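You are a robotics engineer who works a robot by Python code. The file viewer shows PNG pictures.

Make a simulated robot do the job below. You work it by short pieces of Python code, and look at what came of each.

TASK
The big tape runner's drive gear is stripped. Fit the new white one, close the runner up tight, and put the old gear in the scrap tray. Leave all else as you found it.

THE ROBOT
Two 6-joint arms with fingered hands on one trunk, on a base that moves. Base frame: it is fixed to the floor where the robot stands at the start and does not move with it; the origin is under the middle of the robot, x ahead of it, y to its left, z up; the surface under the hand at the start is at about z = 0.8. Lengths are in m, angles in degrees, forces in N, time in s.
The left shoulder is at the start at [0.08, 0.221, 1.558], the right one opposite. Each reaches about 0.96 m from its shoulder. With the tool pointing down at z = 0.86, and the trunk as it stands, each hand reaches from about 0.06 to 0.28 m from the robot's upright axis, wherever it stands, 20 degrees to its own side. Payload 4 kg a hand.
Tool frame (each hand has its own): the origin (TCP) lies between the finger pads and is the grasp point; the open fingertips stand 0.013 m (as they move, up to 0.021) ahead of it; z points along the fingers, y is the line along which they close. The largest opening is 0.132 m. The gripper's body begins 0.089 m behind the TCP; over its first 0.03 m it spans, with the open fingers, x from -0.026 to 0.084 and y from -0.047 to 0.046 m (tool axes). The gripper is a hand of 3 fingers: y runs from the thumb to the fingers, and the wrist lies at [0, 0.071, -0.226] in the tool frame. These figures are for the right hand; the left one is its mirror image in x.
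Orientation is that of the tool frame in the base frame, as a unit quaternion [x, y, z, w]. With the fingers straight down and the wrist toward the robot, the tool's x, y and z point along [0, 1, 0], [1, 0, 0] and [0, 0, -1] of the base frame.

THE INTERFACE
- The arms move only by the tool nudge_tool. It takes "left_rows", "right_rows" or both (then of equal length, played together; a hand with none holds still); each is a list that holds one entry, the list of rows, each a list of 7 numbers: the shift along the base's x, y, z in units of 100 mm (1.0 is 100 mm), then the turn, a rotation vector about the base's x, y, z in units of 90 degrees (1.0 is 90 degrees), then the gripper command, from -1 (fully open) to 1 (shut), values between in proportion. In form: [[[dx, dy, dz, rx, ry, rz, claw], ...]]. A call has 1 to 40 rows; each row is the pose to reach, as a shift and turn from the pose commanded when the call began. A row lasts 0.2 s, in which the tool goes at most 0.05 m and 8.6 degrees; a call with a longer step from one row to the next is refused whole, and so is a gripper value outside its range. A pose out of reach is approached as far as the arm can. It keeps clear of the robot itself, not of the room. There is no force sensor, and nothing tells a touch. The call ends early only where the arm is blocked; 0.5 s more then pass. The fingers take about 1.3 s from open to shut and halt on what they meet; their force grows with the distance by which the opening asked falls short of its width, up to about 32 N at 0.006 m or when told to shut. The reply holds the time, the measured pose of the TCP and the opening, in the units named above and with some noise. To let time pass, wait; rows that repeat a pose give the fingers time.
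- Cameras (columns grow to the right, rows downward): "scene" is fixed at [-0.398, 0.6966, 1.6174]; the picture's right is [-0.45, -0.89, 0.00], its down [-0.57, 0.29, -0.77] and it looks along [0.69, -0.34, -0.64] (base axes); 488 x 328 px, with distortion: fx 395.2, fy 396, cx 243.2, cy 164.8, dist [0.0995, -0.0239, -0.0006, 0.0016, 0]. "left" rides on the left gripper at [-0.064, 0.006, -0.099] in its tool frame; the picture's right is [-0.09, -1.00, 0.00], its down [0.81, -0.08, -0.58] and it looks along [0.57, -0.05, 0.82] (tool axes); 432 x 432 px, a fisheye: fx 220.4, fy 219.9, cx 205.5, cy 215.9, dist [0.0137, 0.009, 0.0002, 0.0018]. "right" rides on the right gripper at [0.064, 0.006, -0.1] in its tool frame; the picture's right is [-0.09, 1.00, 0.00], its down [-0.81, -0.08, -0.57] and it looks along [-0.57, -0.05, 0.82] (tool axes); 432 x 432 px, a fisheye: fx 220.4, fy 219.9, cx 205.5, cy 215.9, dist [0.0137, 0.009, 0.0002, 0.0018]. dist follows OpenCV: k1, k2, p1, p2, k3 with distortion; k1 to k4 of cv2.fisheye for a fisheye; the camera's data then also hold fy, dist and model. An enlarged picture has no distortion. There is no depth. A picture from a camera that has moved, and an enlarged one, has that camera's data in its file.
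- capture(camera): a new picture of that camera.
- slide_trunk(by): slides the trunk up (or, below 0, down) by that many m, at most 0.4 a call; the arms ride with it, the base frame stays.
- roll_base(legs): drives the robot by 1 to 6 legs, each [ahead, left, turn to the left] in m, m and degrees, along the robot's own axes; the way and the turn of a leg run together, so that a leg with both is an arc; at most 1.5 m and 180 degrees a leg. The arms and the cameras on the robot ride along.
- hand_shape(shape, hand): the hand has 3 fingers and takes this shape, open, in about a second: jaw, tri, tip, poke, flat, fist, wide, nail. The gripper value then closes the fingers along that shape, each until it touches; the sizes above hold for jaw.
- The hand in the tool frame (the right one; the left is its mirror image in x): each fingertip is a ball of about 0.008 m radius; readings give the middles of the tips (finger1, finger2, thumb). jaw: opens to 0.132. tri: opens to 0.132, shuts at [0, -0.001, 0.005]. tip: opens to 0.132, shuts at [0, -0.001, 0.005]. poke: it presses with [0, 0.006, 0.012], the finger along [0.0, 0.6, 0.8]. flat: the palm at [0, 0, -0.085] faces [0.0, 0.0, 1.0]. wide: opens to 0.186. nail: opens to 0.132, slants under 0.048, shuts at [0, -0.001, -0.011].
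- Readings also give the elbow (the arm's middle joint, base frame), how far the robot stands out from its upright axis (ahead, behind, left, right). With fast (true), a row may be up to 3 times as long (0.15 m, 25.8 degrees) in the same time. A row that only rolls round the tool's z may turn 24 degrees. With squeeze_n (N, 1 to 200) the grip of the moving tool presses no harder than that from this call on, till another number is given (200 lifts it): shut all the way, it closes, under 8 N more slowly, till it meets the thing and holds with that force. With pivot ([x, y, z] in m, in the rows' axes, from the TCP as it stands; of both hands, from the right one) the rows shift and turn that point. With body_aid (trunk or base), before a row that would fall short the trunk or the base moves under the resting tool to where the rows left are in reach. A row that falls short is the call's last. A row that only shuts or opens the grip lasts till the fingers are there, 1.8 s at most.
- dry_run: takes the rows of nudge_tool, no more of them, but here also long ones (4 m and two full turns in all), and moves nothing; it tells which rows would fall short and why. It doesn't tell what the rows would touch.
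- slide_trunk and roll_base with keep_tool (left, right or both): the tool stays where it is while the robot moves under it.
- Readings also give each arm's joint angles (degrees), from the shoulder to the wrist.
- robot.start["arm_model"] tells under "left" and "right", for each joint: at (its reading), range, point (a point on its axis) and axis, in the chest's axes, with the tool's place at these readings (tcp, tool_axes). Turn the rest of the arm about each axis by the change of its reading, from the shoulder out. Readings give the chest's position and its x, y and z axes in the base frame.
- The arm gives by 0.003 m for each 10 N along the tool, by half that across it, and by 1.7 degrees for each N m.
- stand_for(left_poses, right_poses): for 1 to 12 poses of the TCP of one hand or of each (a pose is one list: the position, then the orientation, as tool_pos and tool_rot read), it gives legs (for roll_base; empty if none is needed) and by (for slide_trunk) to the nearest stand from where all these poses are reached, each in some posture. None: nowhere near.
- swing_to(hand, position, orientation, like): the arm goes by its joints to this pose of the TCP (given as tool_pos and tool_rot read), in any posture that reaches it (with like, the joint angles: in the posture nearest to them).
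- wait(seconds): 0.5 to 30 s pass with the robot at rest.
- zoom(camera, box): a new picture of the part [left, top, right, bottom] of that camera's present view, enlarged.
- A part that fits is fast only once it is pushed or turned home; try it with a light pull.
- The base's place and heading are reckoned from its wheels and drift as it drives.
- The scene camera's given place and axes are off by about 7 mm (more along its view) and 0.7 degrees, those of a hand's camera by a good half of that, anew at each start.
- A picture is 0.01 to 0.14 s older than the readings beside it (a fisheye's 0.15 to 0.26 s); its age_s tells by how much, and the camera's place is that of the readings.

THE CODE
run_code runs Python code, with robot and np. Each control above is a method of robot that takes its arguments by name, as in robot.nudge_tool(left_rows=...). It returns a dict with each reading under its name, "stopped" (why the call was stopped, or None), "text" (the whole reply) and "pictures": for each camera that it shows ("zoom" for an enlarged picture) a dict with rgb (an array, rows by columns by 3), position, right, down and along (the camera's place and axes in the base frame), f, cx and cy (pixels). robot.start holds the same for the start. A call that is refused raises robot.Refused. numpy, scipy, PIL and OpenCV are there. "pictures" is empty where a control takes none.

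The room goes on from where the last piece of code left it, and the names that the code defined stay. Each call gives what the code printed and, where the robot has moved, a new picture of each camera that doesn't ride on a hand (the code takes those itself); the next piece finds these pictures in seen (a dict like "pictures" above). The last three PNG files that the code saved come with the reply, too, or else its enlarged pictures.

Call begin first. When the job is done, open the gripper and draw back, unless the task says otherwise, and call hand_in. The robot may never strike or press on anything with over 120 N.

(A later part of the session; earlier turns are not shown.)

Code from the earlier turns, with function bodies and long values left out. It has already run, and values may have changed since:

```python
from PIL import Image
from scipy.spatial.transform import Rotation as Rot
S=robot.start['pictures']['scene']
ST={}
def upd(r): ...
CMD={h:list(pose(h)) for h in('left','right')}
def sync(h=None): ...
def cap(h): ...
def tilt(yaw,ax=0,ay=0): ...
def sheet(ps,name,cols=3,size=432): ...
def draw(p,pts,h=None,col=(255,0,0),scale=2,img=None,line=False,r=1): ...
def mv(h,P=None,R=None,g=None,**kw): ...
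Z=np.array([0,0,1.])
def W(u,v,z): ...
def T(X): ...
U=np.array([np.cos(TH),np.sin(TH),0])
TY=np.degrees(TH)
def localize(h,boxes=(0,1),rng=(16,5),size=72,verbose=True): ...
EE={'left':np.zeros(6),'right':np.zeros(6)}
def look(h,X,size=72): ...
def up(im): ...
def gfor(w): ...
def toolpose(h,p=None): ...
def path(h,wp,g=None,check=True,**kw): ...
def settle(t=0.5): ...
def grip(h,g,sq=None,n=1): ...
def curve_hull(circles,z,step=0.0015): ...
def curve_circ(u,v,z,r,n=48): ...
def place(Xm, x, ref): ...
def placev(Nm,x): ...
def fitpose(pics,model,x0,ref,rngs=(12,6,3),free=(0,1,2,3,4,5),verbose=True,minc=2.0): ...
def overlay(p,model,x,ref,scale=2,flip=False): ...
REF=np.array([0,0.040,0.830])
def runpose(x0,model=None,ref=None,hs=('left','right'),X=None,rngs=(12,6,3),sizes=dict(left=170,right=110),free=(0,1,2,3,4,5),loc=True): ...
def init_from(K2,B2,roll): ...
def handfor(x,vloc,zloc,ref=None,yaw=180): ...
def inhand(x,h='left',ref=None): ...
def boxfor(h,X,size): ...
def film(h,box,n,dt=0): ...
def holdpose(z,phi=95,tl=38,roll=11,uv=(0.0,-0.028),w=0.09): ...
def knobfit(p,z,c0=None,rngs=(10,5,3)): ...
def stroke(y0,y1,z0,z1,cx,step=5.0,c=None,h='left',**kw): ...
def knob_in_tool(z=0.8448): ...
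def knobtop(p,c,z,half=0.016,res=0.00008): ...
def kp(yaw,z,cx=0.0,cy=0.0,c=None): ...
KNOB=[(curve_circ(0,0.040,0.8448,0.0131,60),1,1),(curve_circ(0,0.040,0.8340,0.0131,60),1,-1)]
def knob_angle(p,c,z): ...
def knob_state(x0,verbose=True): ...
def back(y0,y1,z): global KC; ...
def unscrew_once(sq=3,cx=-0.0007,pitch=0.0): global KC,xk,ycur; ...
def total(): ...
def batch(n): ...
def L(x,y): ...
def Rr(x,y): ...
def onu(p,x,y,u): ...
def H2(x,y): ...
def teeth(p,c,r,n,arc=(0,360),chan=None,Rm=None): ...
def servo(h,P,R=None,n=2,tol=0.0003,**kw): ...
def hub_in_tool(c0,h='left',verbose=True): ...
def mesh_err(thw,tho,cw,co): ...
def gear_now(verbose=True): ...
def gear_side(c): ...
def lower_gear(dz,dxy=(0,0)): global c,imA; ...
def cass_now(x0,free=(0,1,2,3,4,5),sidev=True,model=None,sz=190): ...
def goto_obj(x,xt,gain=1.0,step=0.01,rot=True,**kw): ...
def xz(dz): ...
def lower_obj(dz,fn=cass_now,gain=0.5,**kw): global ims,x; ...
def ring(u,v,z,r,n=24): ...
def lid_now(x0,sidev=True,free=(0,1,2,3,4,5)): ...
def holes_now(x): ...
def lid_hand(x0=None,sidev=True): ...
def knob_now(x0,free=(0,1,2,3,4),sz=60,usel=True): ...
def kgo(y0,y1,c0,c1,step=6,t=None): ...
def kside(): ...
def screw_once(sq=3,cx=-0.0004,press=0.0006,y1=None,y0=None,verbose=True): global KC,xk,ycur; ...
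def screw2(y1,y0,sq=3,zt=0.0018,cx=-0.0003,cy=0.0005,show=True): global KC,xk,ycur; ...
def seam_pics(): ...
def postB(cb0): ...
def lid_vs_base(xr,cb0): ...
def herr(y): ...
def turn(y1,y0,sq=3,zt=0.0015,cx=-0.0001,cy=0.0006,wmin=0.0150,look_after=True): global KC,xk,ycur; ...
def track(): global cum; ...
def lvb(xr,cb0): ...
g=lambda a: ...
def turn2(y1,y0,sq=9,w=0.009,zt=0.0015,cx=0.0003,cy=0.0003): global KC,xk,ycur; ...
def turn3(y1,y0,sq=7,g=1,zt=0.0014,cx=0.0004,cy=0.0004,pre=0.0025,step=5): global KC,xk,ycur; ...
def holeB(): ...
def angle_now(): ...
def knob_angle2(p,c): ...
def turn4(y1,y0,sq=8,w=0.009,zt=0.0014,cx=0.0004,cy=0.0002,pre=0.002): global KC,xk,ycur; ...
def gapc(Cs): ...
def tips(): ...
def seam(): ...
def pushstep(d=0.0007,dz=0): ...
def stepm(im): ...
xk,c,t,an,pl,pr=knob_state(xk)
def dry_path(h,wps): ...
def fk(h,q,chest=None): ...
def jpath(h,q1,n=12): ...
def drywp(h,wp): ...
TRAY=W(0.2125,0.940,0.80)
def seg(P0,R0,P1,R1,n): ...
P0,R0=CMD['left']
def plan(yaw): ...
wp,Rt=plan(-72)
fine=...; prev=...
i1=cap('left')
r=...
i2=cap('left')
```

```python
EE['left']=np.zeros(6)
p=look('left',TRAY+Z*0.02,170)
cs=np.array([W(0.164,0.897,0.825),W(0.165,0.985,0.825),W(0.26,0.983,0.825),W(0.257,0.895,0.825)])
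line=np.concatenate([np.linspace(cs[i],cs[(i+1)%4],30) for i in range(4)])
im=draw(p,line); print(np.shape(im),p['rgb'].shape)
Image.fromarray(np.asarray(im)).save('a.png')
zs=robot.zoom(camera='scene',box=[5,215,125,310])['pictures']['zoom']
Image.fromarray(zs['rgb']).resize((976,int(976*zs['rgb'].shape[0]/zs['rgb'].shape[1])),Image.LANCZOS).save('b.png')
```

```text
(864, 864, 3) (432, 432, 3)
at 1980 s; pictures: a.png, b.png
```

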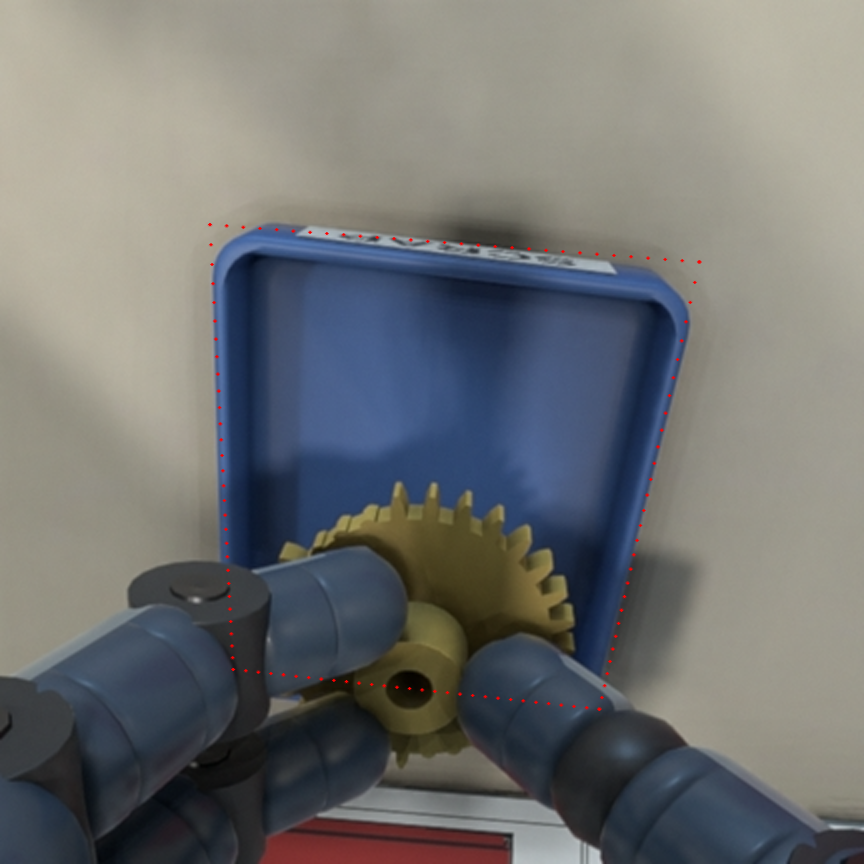

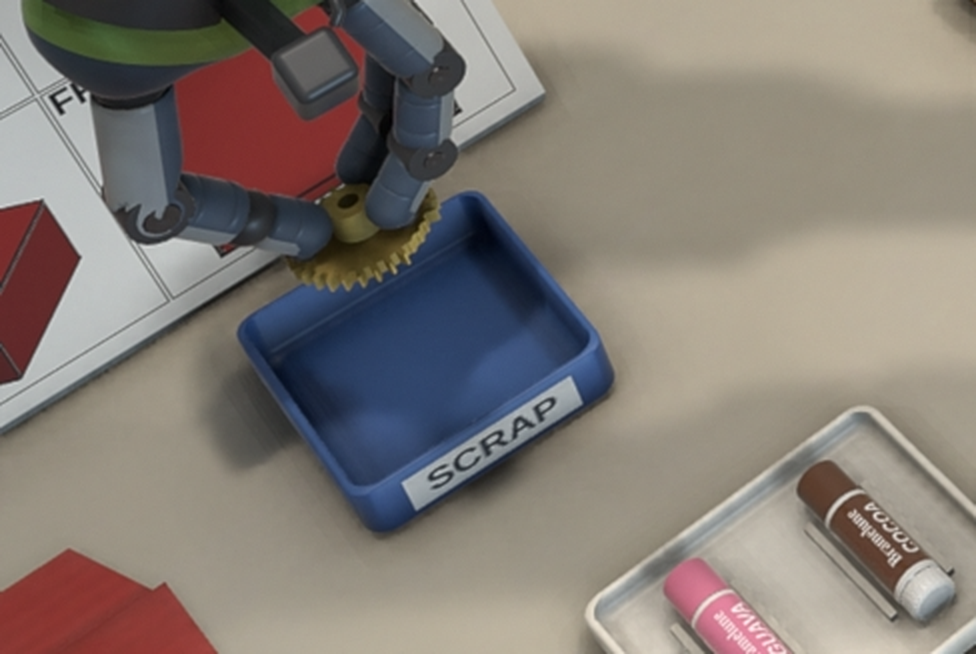

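```python
mv('left',W(0.2125,0.9395,0.862),Rt,step=0.012); settle()
mv('left',W(0.2125,0.9395,0.837),Rt,step=0.006); settle(1)
EE['left']=np.zeros(6); Pn,Rn=toolpose('left'); print(T(Pn),ST['left_joint angles'])
c,t,p1,c2,t2=hub_in_tool(Pn+Rn.apply([0,0.0009,0.0056]))
p=look('left',TRAY+Z*0.02,240)
sheet([draw(p,line),p1],'a.png',2,800)
zs=robot.zoom(camera='scene',box=[5,215,125,310])['pictures']['zoom']
Image.fromarray(zs['rgb']).resize((976,int(976*zs['rgb'].shape[0]/zs['rgb'].shape[1])),Image.LANCZOS).save('b.png')
```

```text
left at [0.3251 0.8287 0.8626] err mm [-1.6  0.8  0.6] rot err [ 0.06 -0.05 -0.03] w 0.0085 t 1982.0
left at [0.3244 0.8288 0.8373] err mm [-2.3  0.9  0.3] rot err [ 0.04  0.06 -0.04] w 0.0085 t 1983.9
[0.2118 0.9417 0.8352] [64.8, 40.7, 0.0, 45.0, -27.5, -60.6, -128.5]
bore uvz [211.62 940.8  829.68] in tool [-0.1   0.55  5.58] | by size [213.53 940.49 826.52] [1.82 0.55 8.74]
at 1985 s; pictures: scene, a.png, b.png
```

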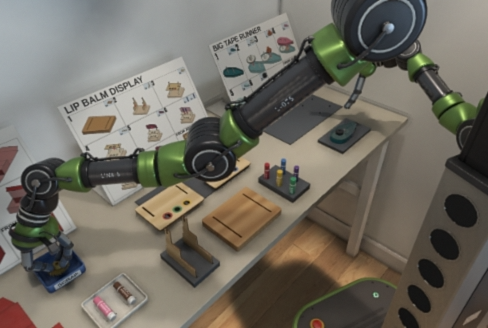

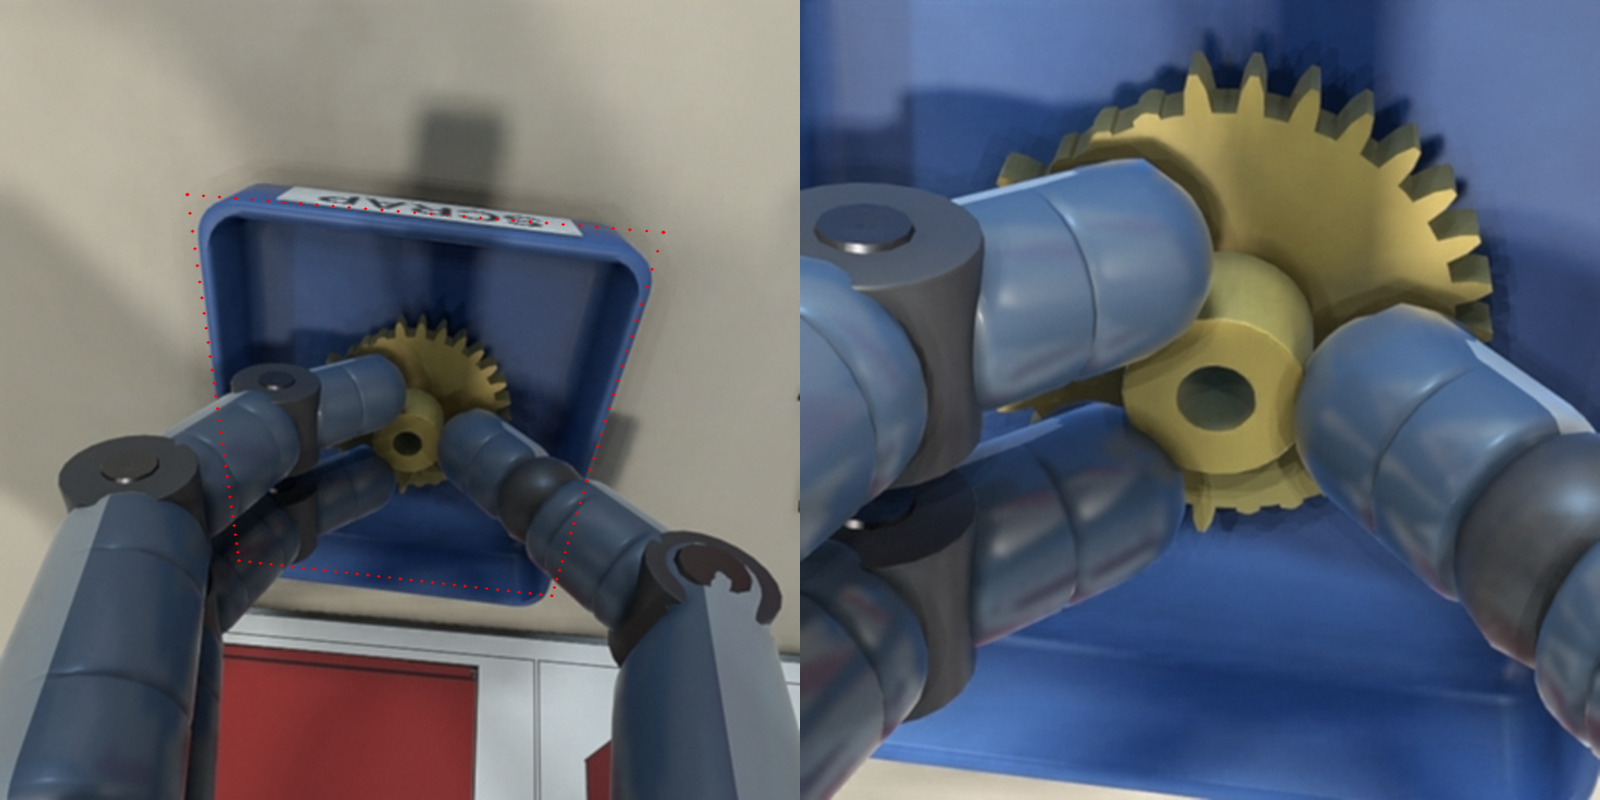

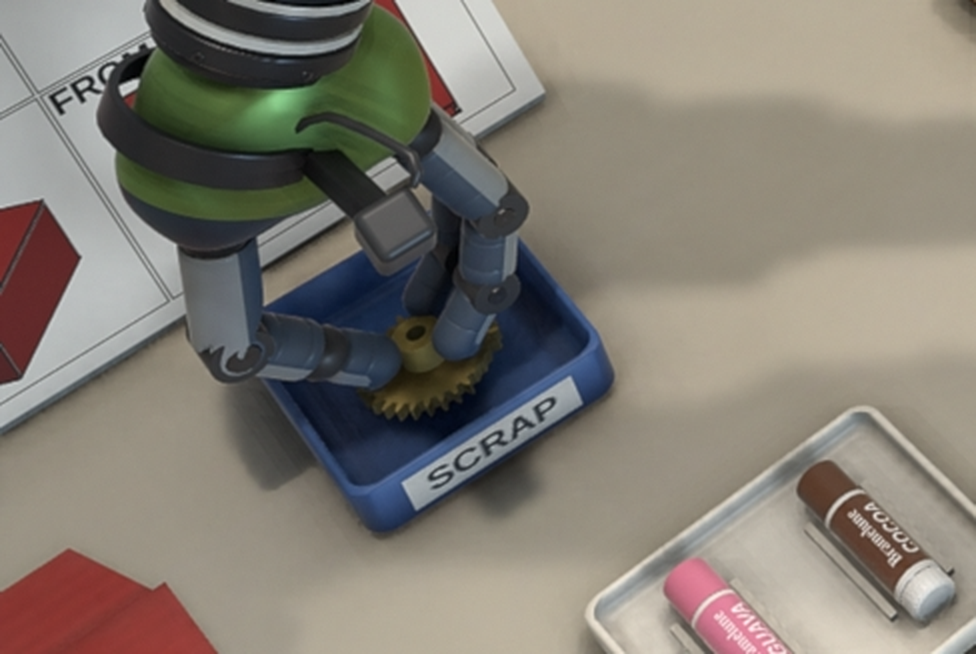

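```python
ims=[]
for dz in (0.007,0.002,0.0015,0.0012):
    mv('left',CMD['left'][0]-Z*dz,n=max(1,int(dz/0.002)),quiet=True,check=False); settle()
    Pn,Rn=toolpose('left'); print(T(Pn).round(4),ST['left_tool_pos'][2],ST['left_grip_width'])
    c,t,p1,c2,t2=hub_in_tool(Pn+Rn.apply([0,0.0009,0.0056])); ims.append(p1)
    if t[0]>0.0004: break
sheet(ims,'a.png',2,600)
```

```text
[0.2117 0.9395 0.829 ] 0.8298 0.0085
bore uvz [211.6  938.58 823.51] in tool [-0.1   0.56  5.58] | by size [212.14 938.51 822.35] [0.44 0.53 6.73]
[0.2134 0.9409 0.8269] 0.8288 0.0085
bore uvz [213.26 939.99 821.4 ] in tool [-0.1   0.55  5.58] | by size [214.06 939.91 819.83] [0.7  0.5  7.15]
[0.2114 0.94   0.827 ] 0.8261 0.0085
bore uvz [211.21 939.04 821.49] in tool [-0.11  0.56  5.58] | by size [212.06 938.92 819.88] [0.75 0.53 7.19]
[0.214  0.9397 0.8255] 0.8253 0.0086
bore uvz [213.78 938.82 819.96] in tool [-0.21  0.56  5.58] | by size [213.6  938.87 820.17] [-0.39  0.53  5.36]
at 1989 s; pictures: scene, a.png
```

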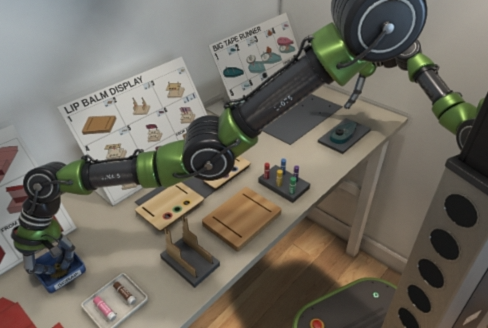

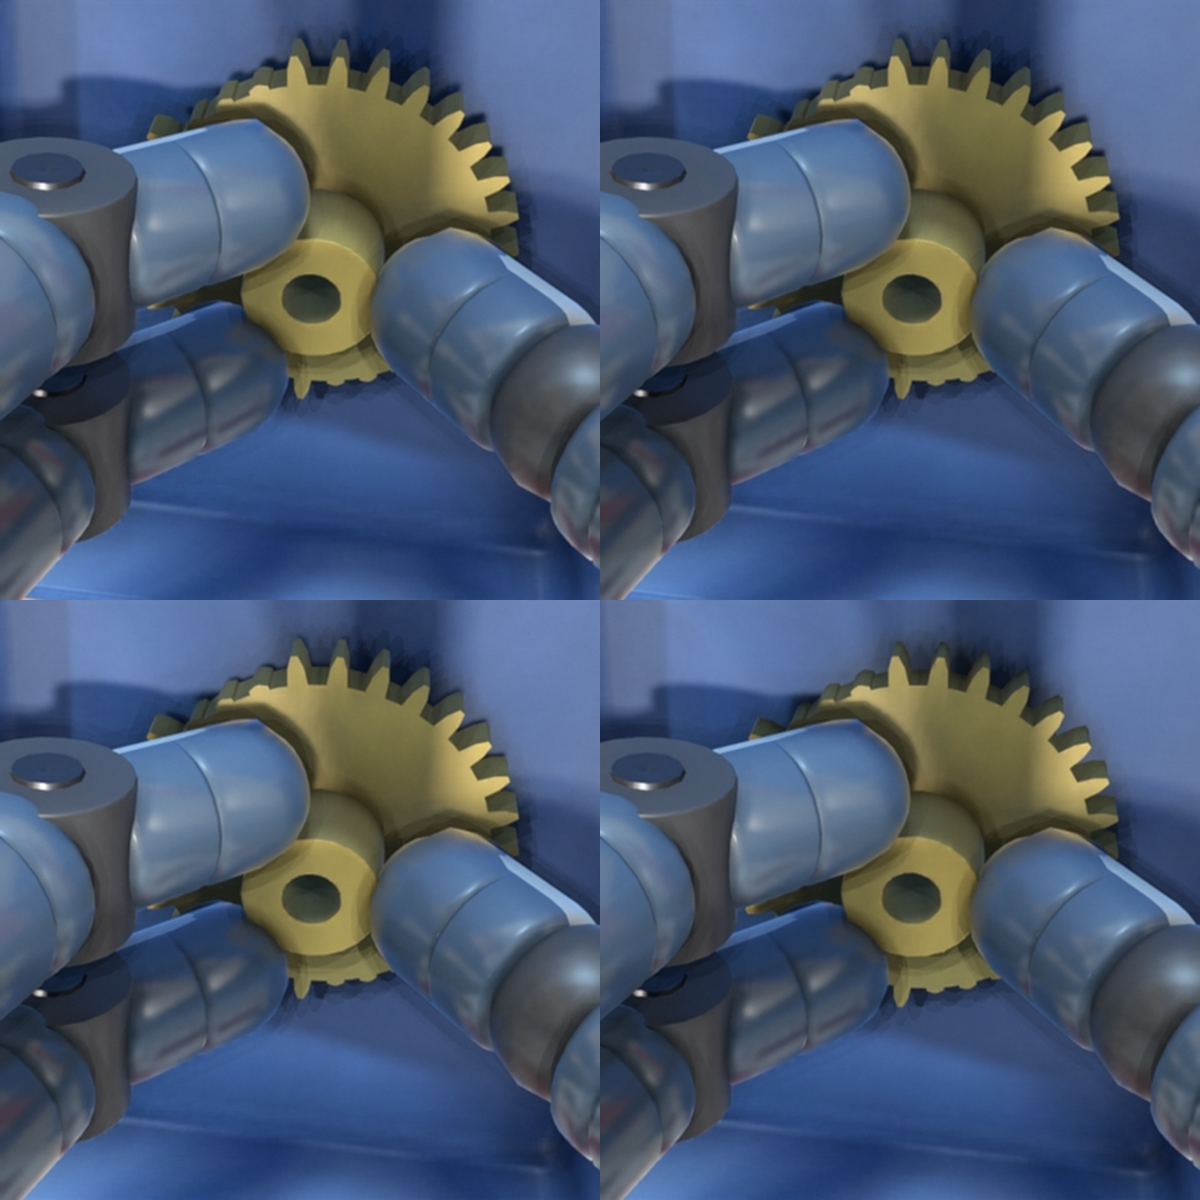

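```python
grip('left',gfor(0.023),3); settle()
mv('left',CMD['left'][0]+Z*0.02,step=0.005,quiet=True,check=False)
mv('left',W(0.205,0.9395,0.90),g=gfor(0.05),step=0.02,quiet=True); settle(1)
p=look('left',TRAY+Z*0.02,170)
sheet([draw(p,line),cap('left')],'a.png',2,800)
zs=robot.zoom(camera='scene',box=[5,215,125,310])['pictures']['zoom']
Image.fromarray(zs['rgb']).resize((976,int(976*zs['rgb'].shape[0]/zs['rgb'].shape[1])),Image.LANCZOS).save('b.png')
```

```text
left grip 0.0226 [[-0.0123, 0.0193, 0.0049], [0.0125, 0.0183, 0.0046], [0.0007, -0.0197, 0.0043]] None
at 1995 s; pictures: scene, a.png, b.png
```

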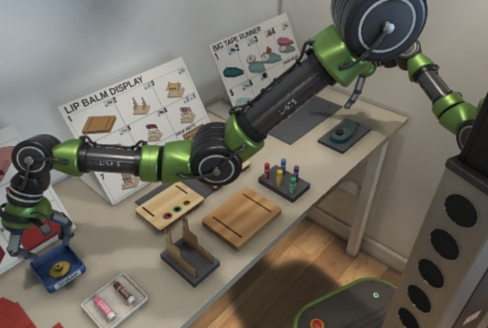

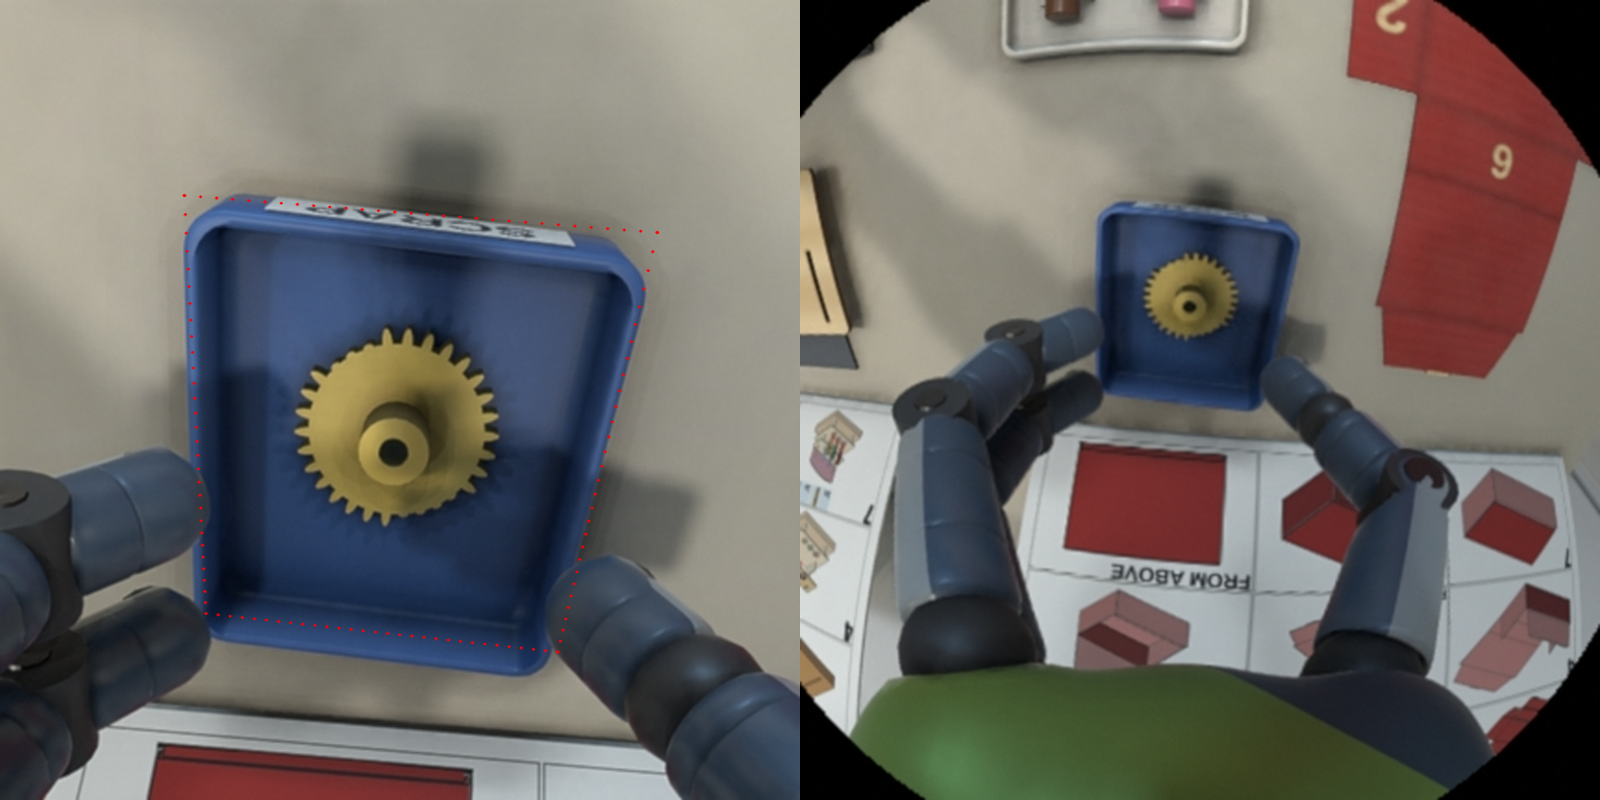

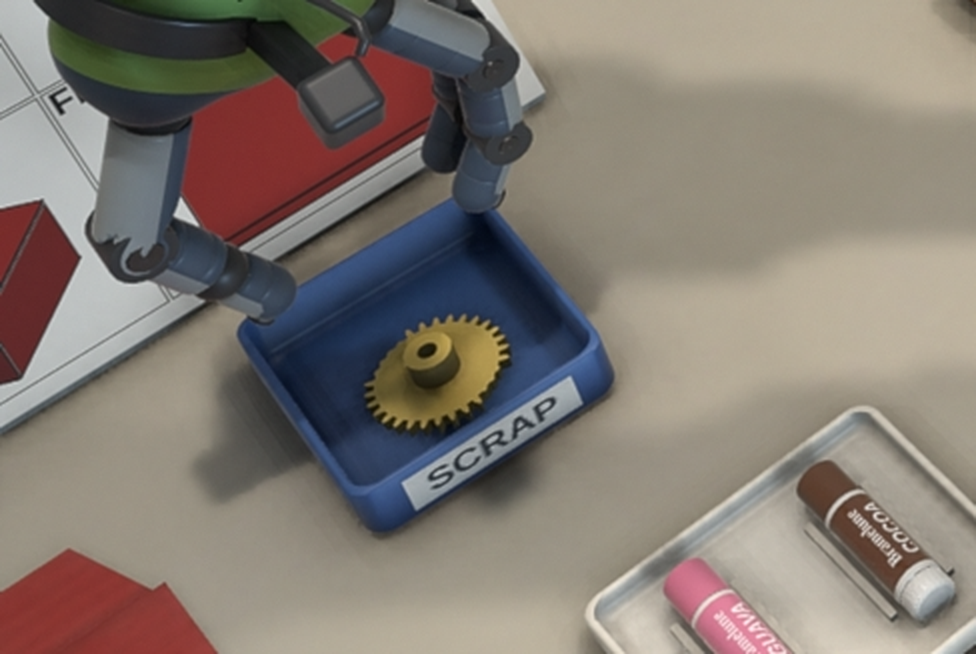

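```python
mv('left',W(0.16,0.90,0.93),step=0.02,quiet=True)
r=upd(robot.slide_trunk(by=0.17)); print(r['stopped'],ST['chest position'],T(np.array(ST['left_tool_pos'])),T(np.array(ST['right_tool_pos']))); sync()
back_wp=[(np.r_[(p_-U*0.04)[:2],1.09],r_) for p_,r_ in wp[:24][::-1] if T(p_)[1]>0.24]
r=path('left',seg(CMD['left'][0],CMD['left'][1],*back_wp[0],5)+back_wp[1:],g=-1); settle(1)
print(r['stopped'],T(np.array(ST['left_tool_pos'])),ST['left_grip_width'],ST['right_grip_width'])
EE['left']=np.zeros(6); EE['right']=np.zeros(6)
now=robot.capture(camera='scene')['pictures']['scene']
S0=S['rgb'] if isinstance(S,dict) else S
im=np.concatenate([S0,now['rgb']],1); Image.fromarray(im.astype(np.uint8)).resize((1756,590),Image.LANCZOS).save('a.png')
sheet([cap('left'),cap('right'),up(look('left',W(0,0,0.82),90)),up(look('right',W(0,0,0.82),110))],'b.png',2,700)
```

```text
None [0.0022, 0.0015, 1.5573] [0.1594 0.8994 1.0981] [ 0.0734 -0.0191  1.124 ]
None [0.1218 0.2494 1.0923] 0.131 0.1321
at 2006 s; pictures: scene, a.png, b.png
```

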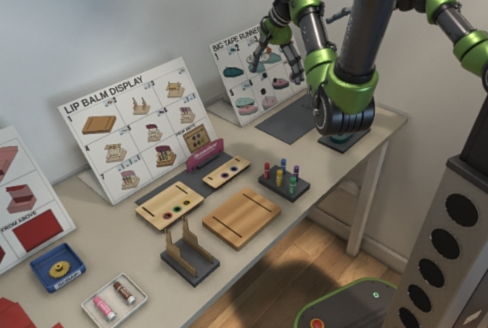

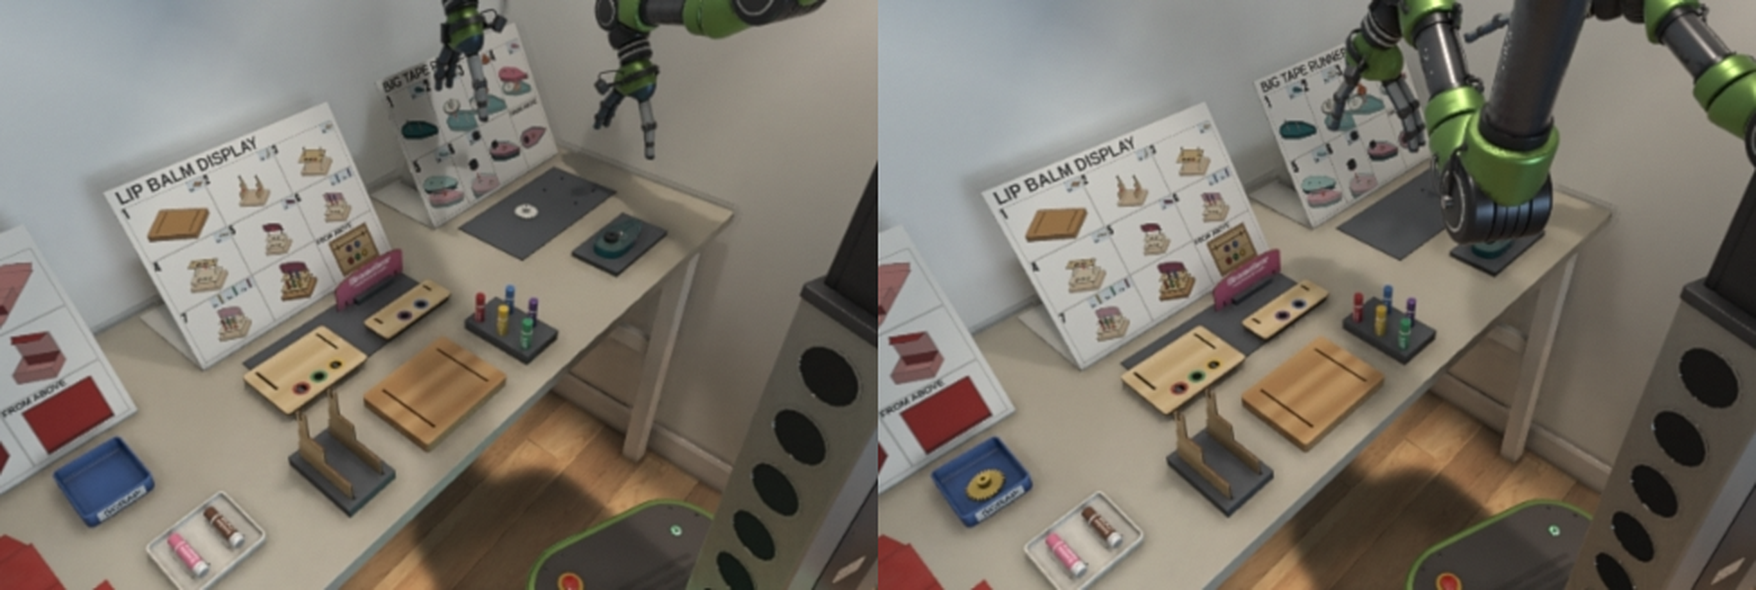

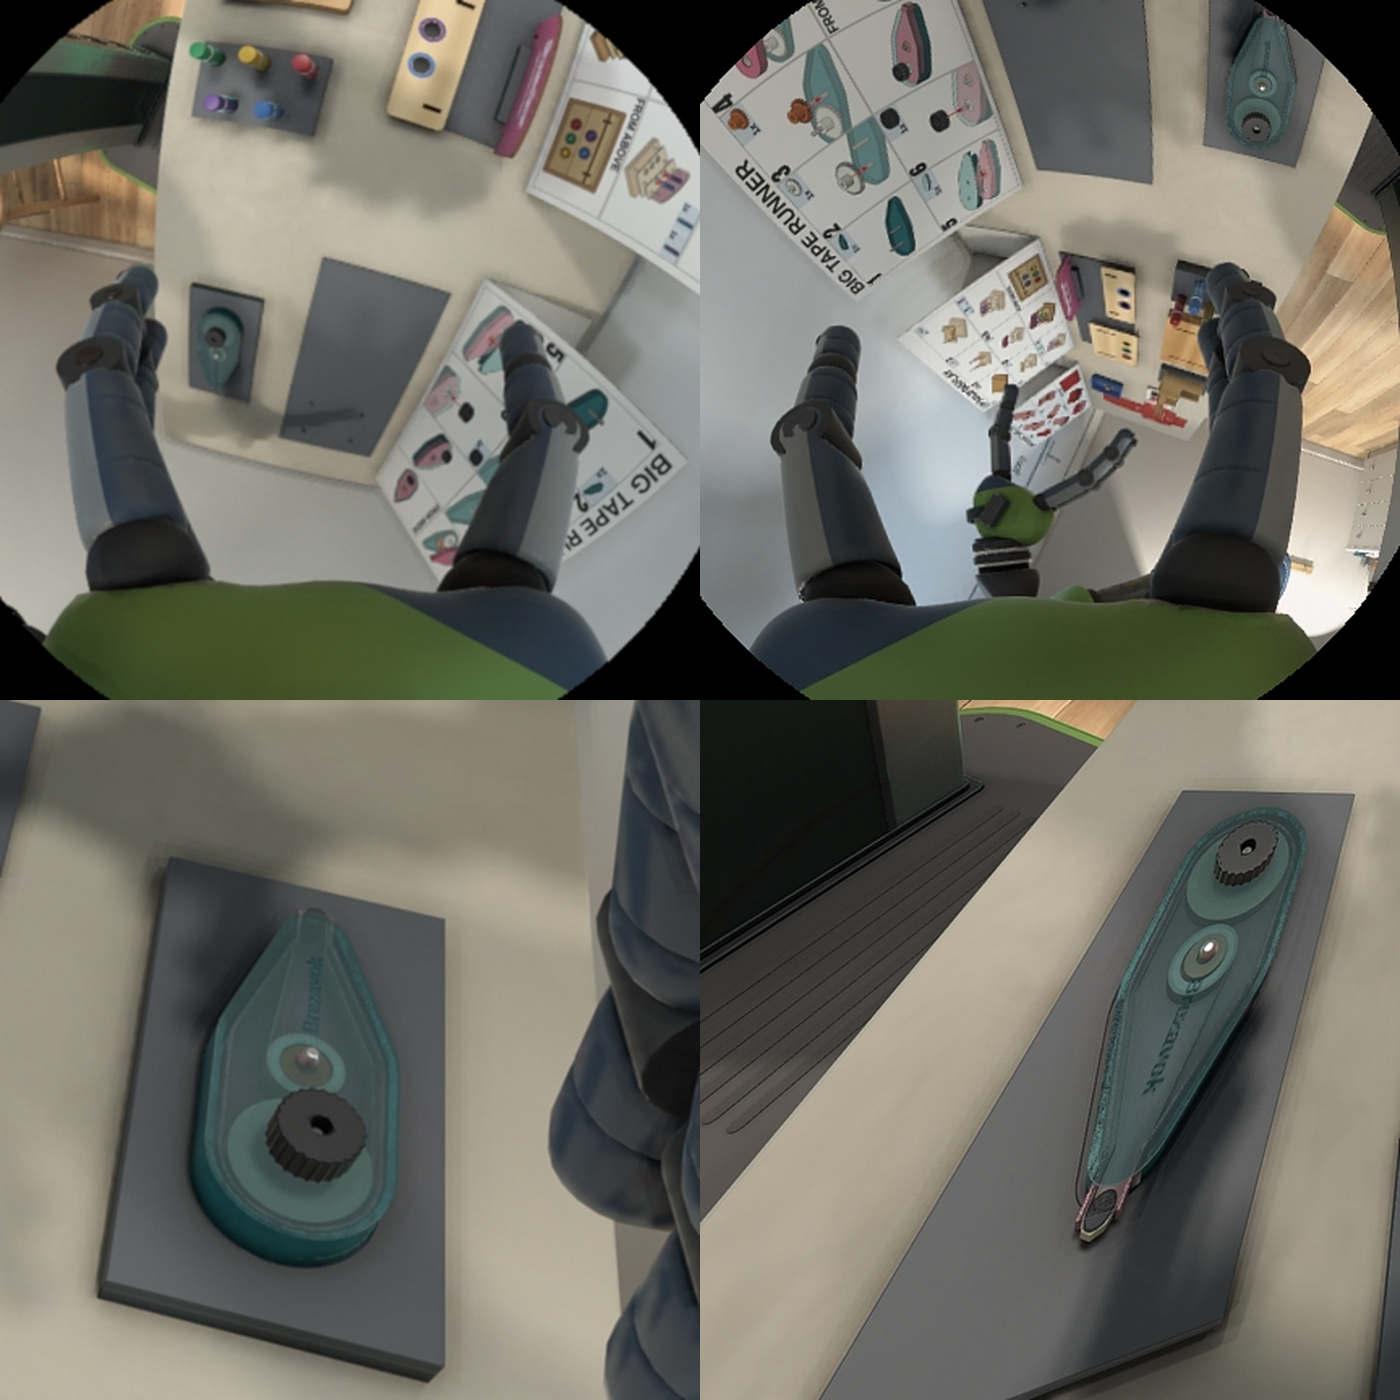

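```python
ck=place(np.array([[0,0.04,0.8448]]),xk,REF)[0]
def kn():
    localize('left',verbose=False); p=look('left',ck,40); x_=fitpose([p],KNOB[:1],xk,REF,rngs=(14,6,3),free=(0,1),verbose=False); c_=place(np.array([[0,0.04,0.8448]]),x_,REF)[0]
    print((T(c_)*1000).round(1),knob_angle(p,c_,c_[2])); return [up(p),knobtop(p,c_,c_[2])]
a=kn(); upd(robot.wait(seconds=10)); b=kn()
sheet(a+b,'a.png',2,500)
```

```text
[  0.2  40.4 844.7] (29.0, 1.7210207511755704)
[  0.2  40.4 844.7] (30.0, 1.9104811056827204)
at 2016 s; pictures: scene, a.png
```

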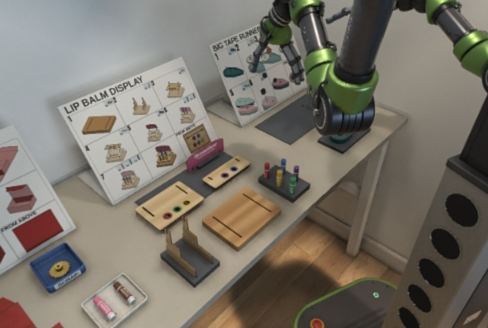

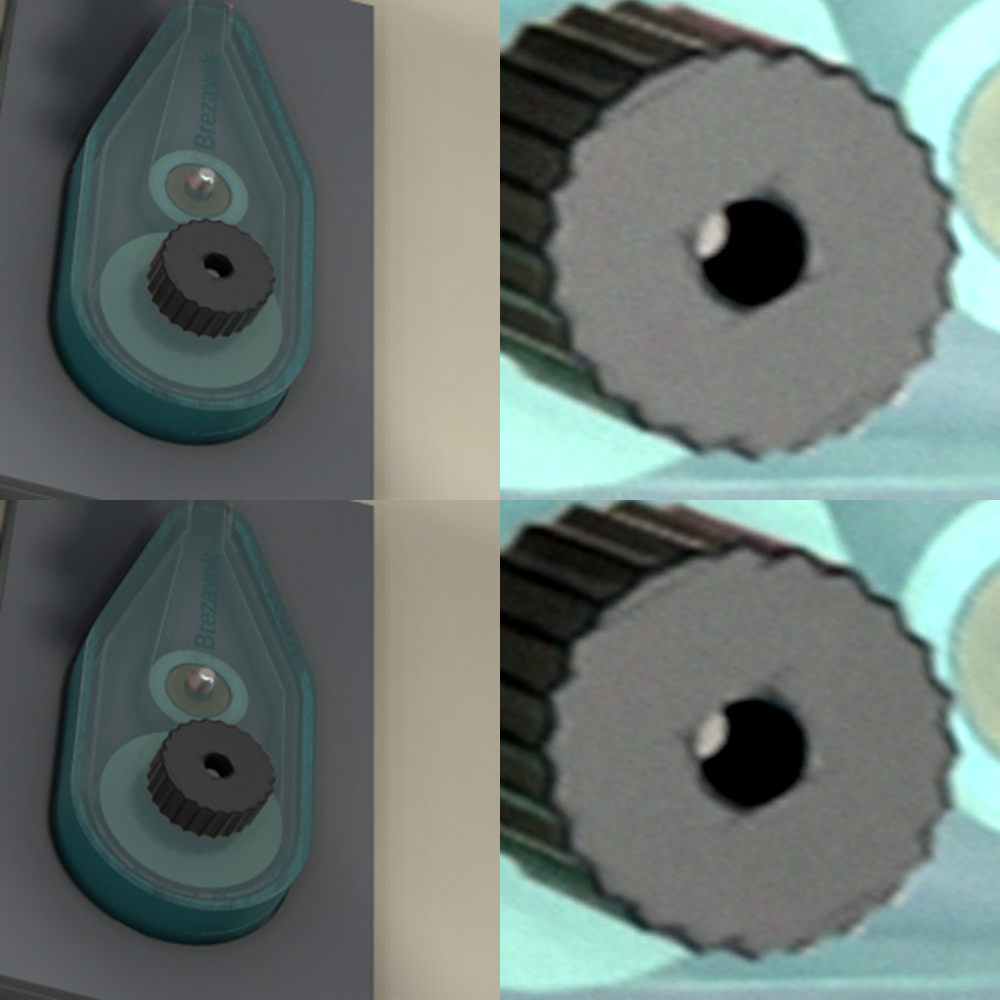

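Request:
hand_in()

```text
Handed in.
```

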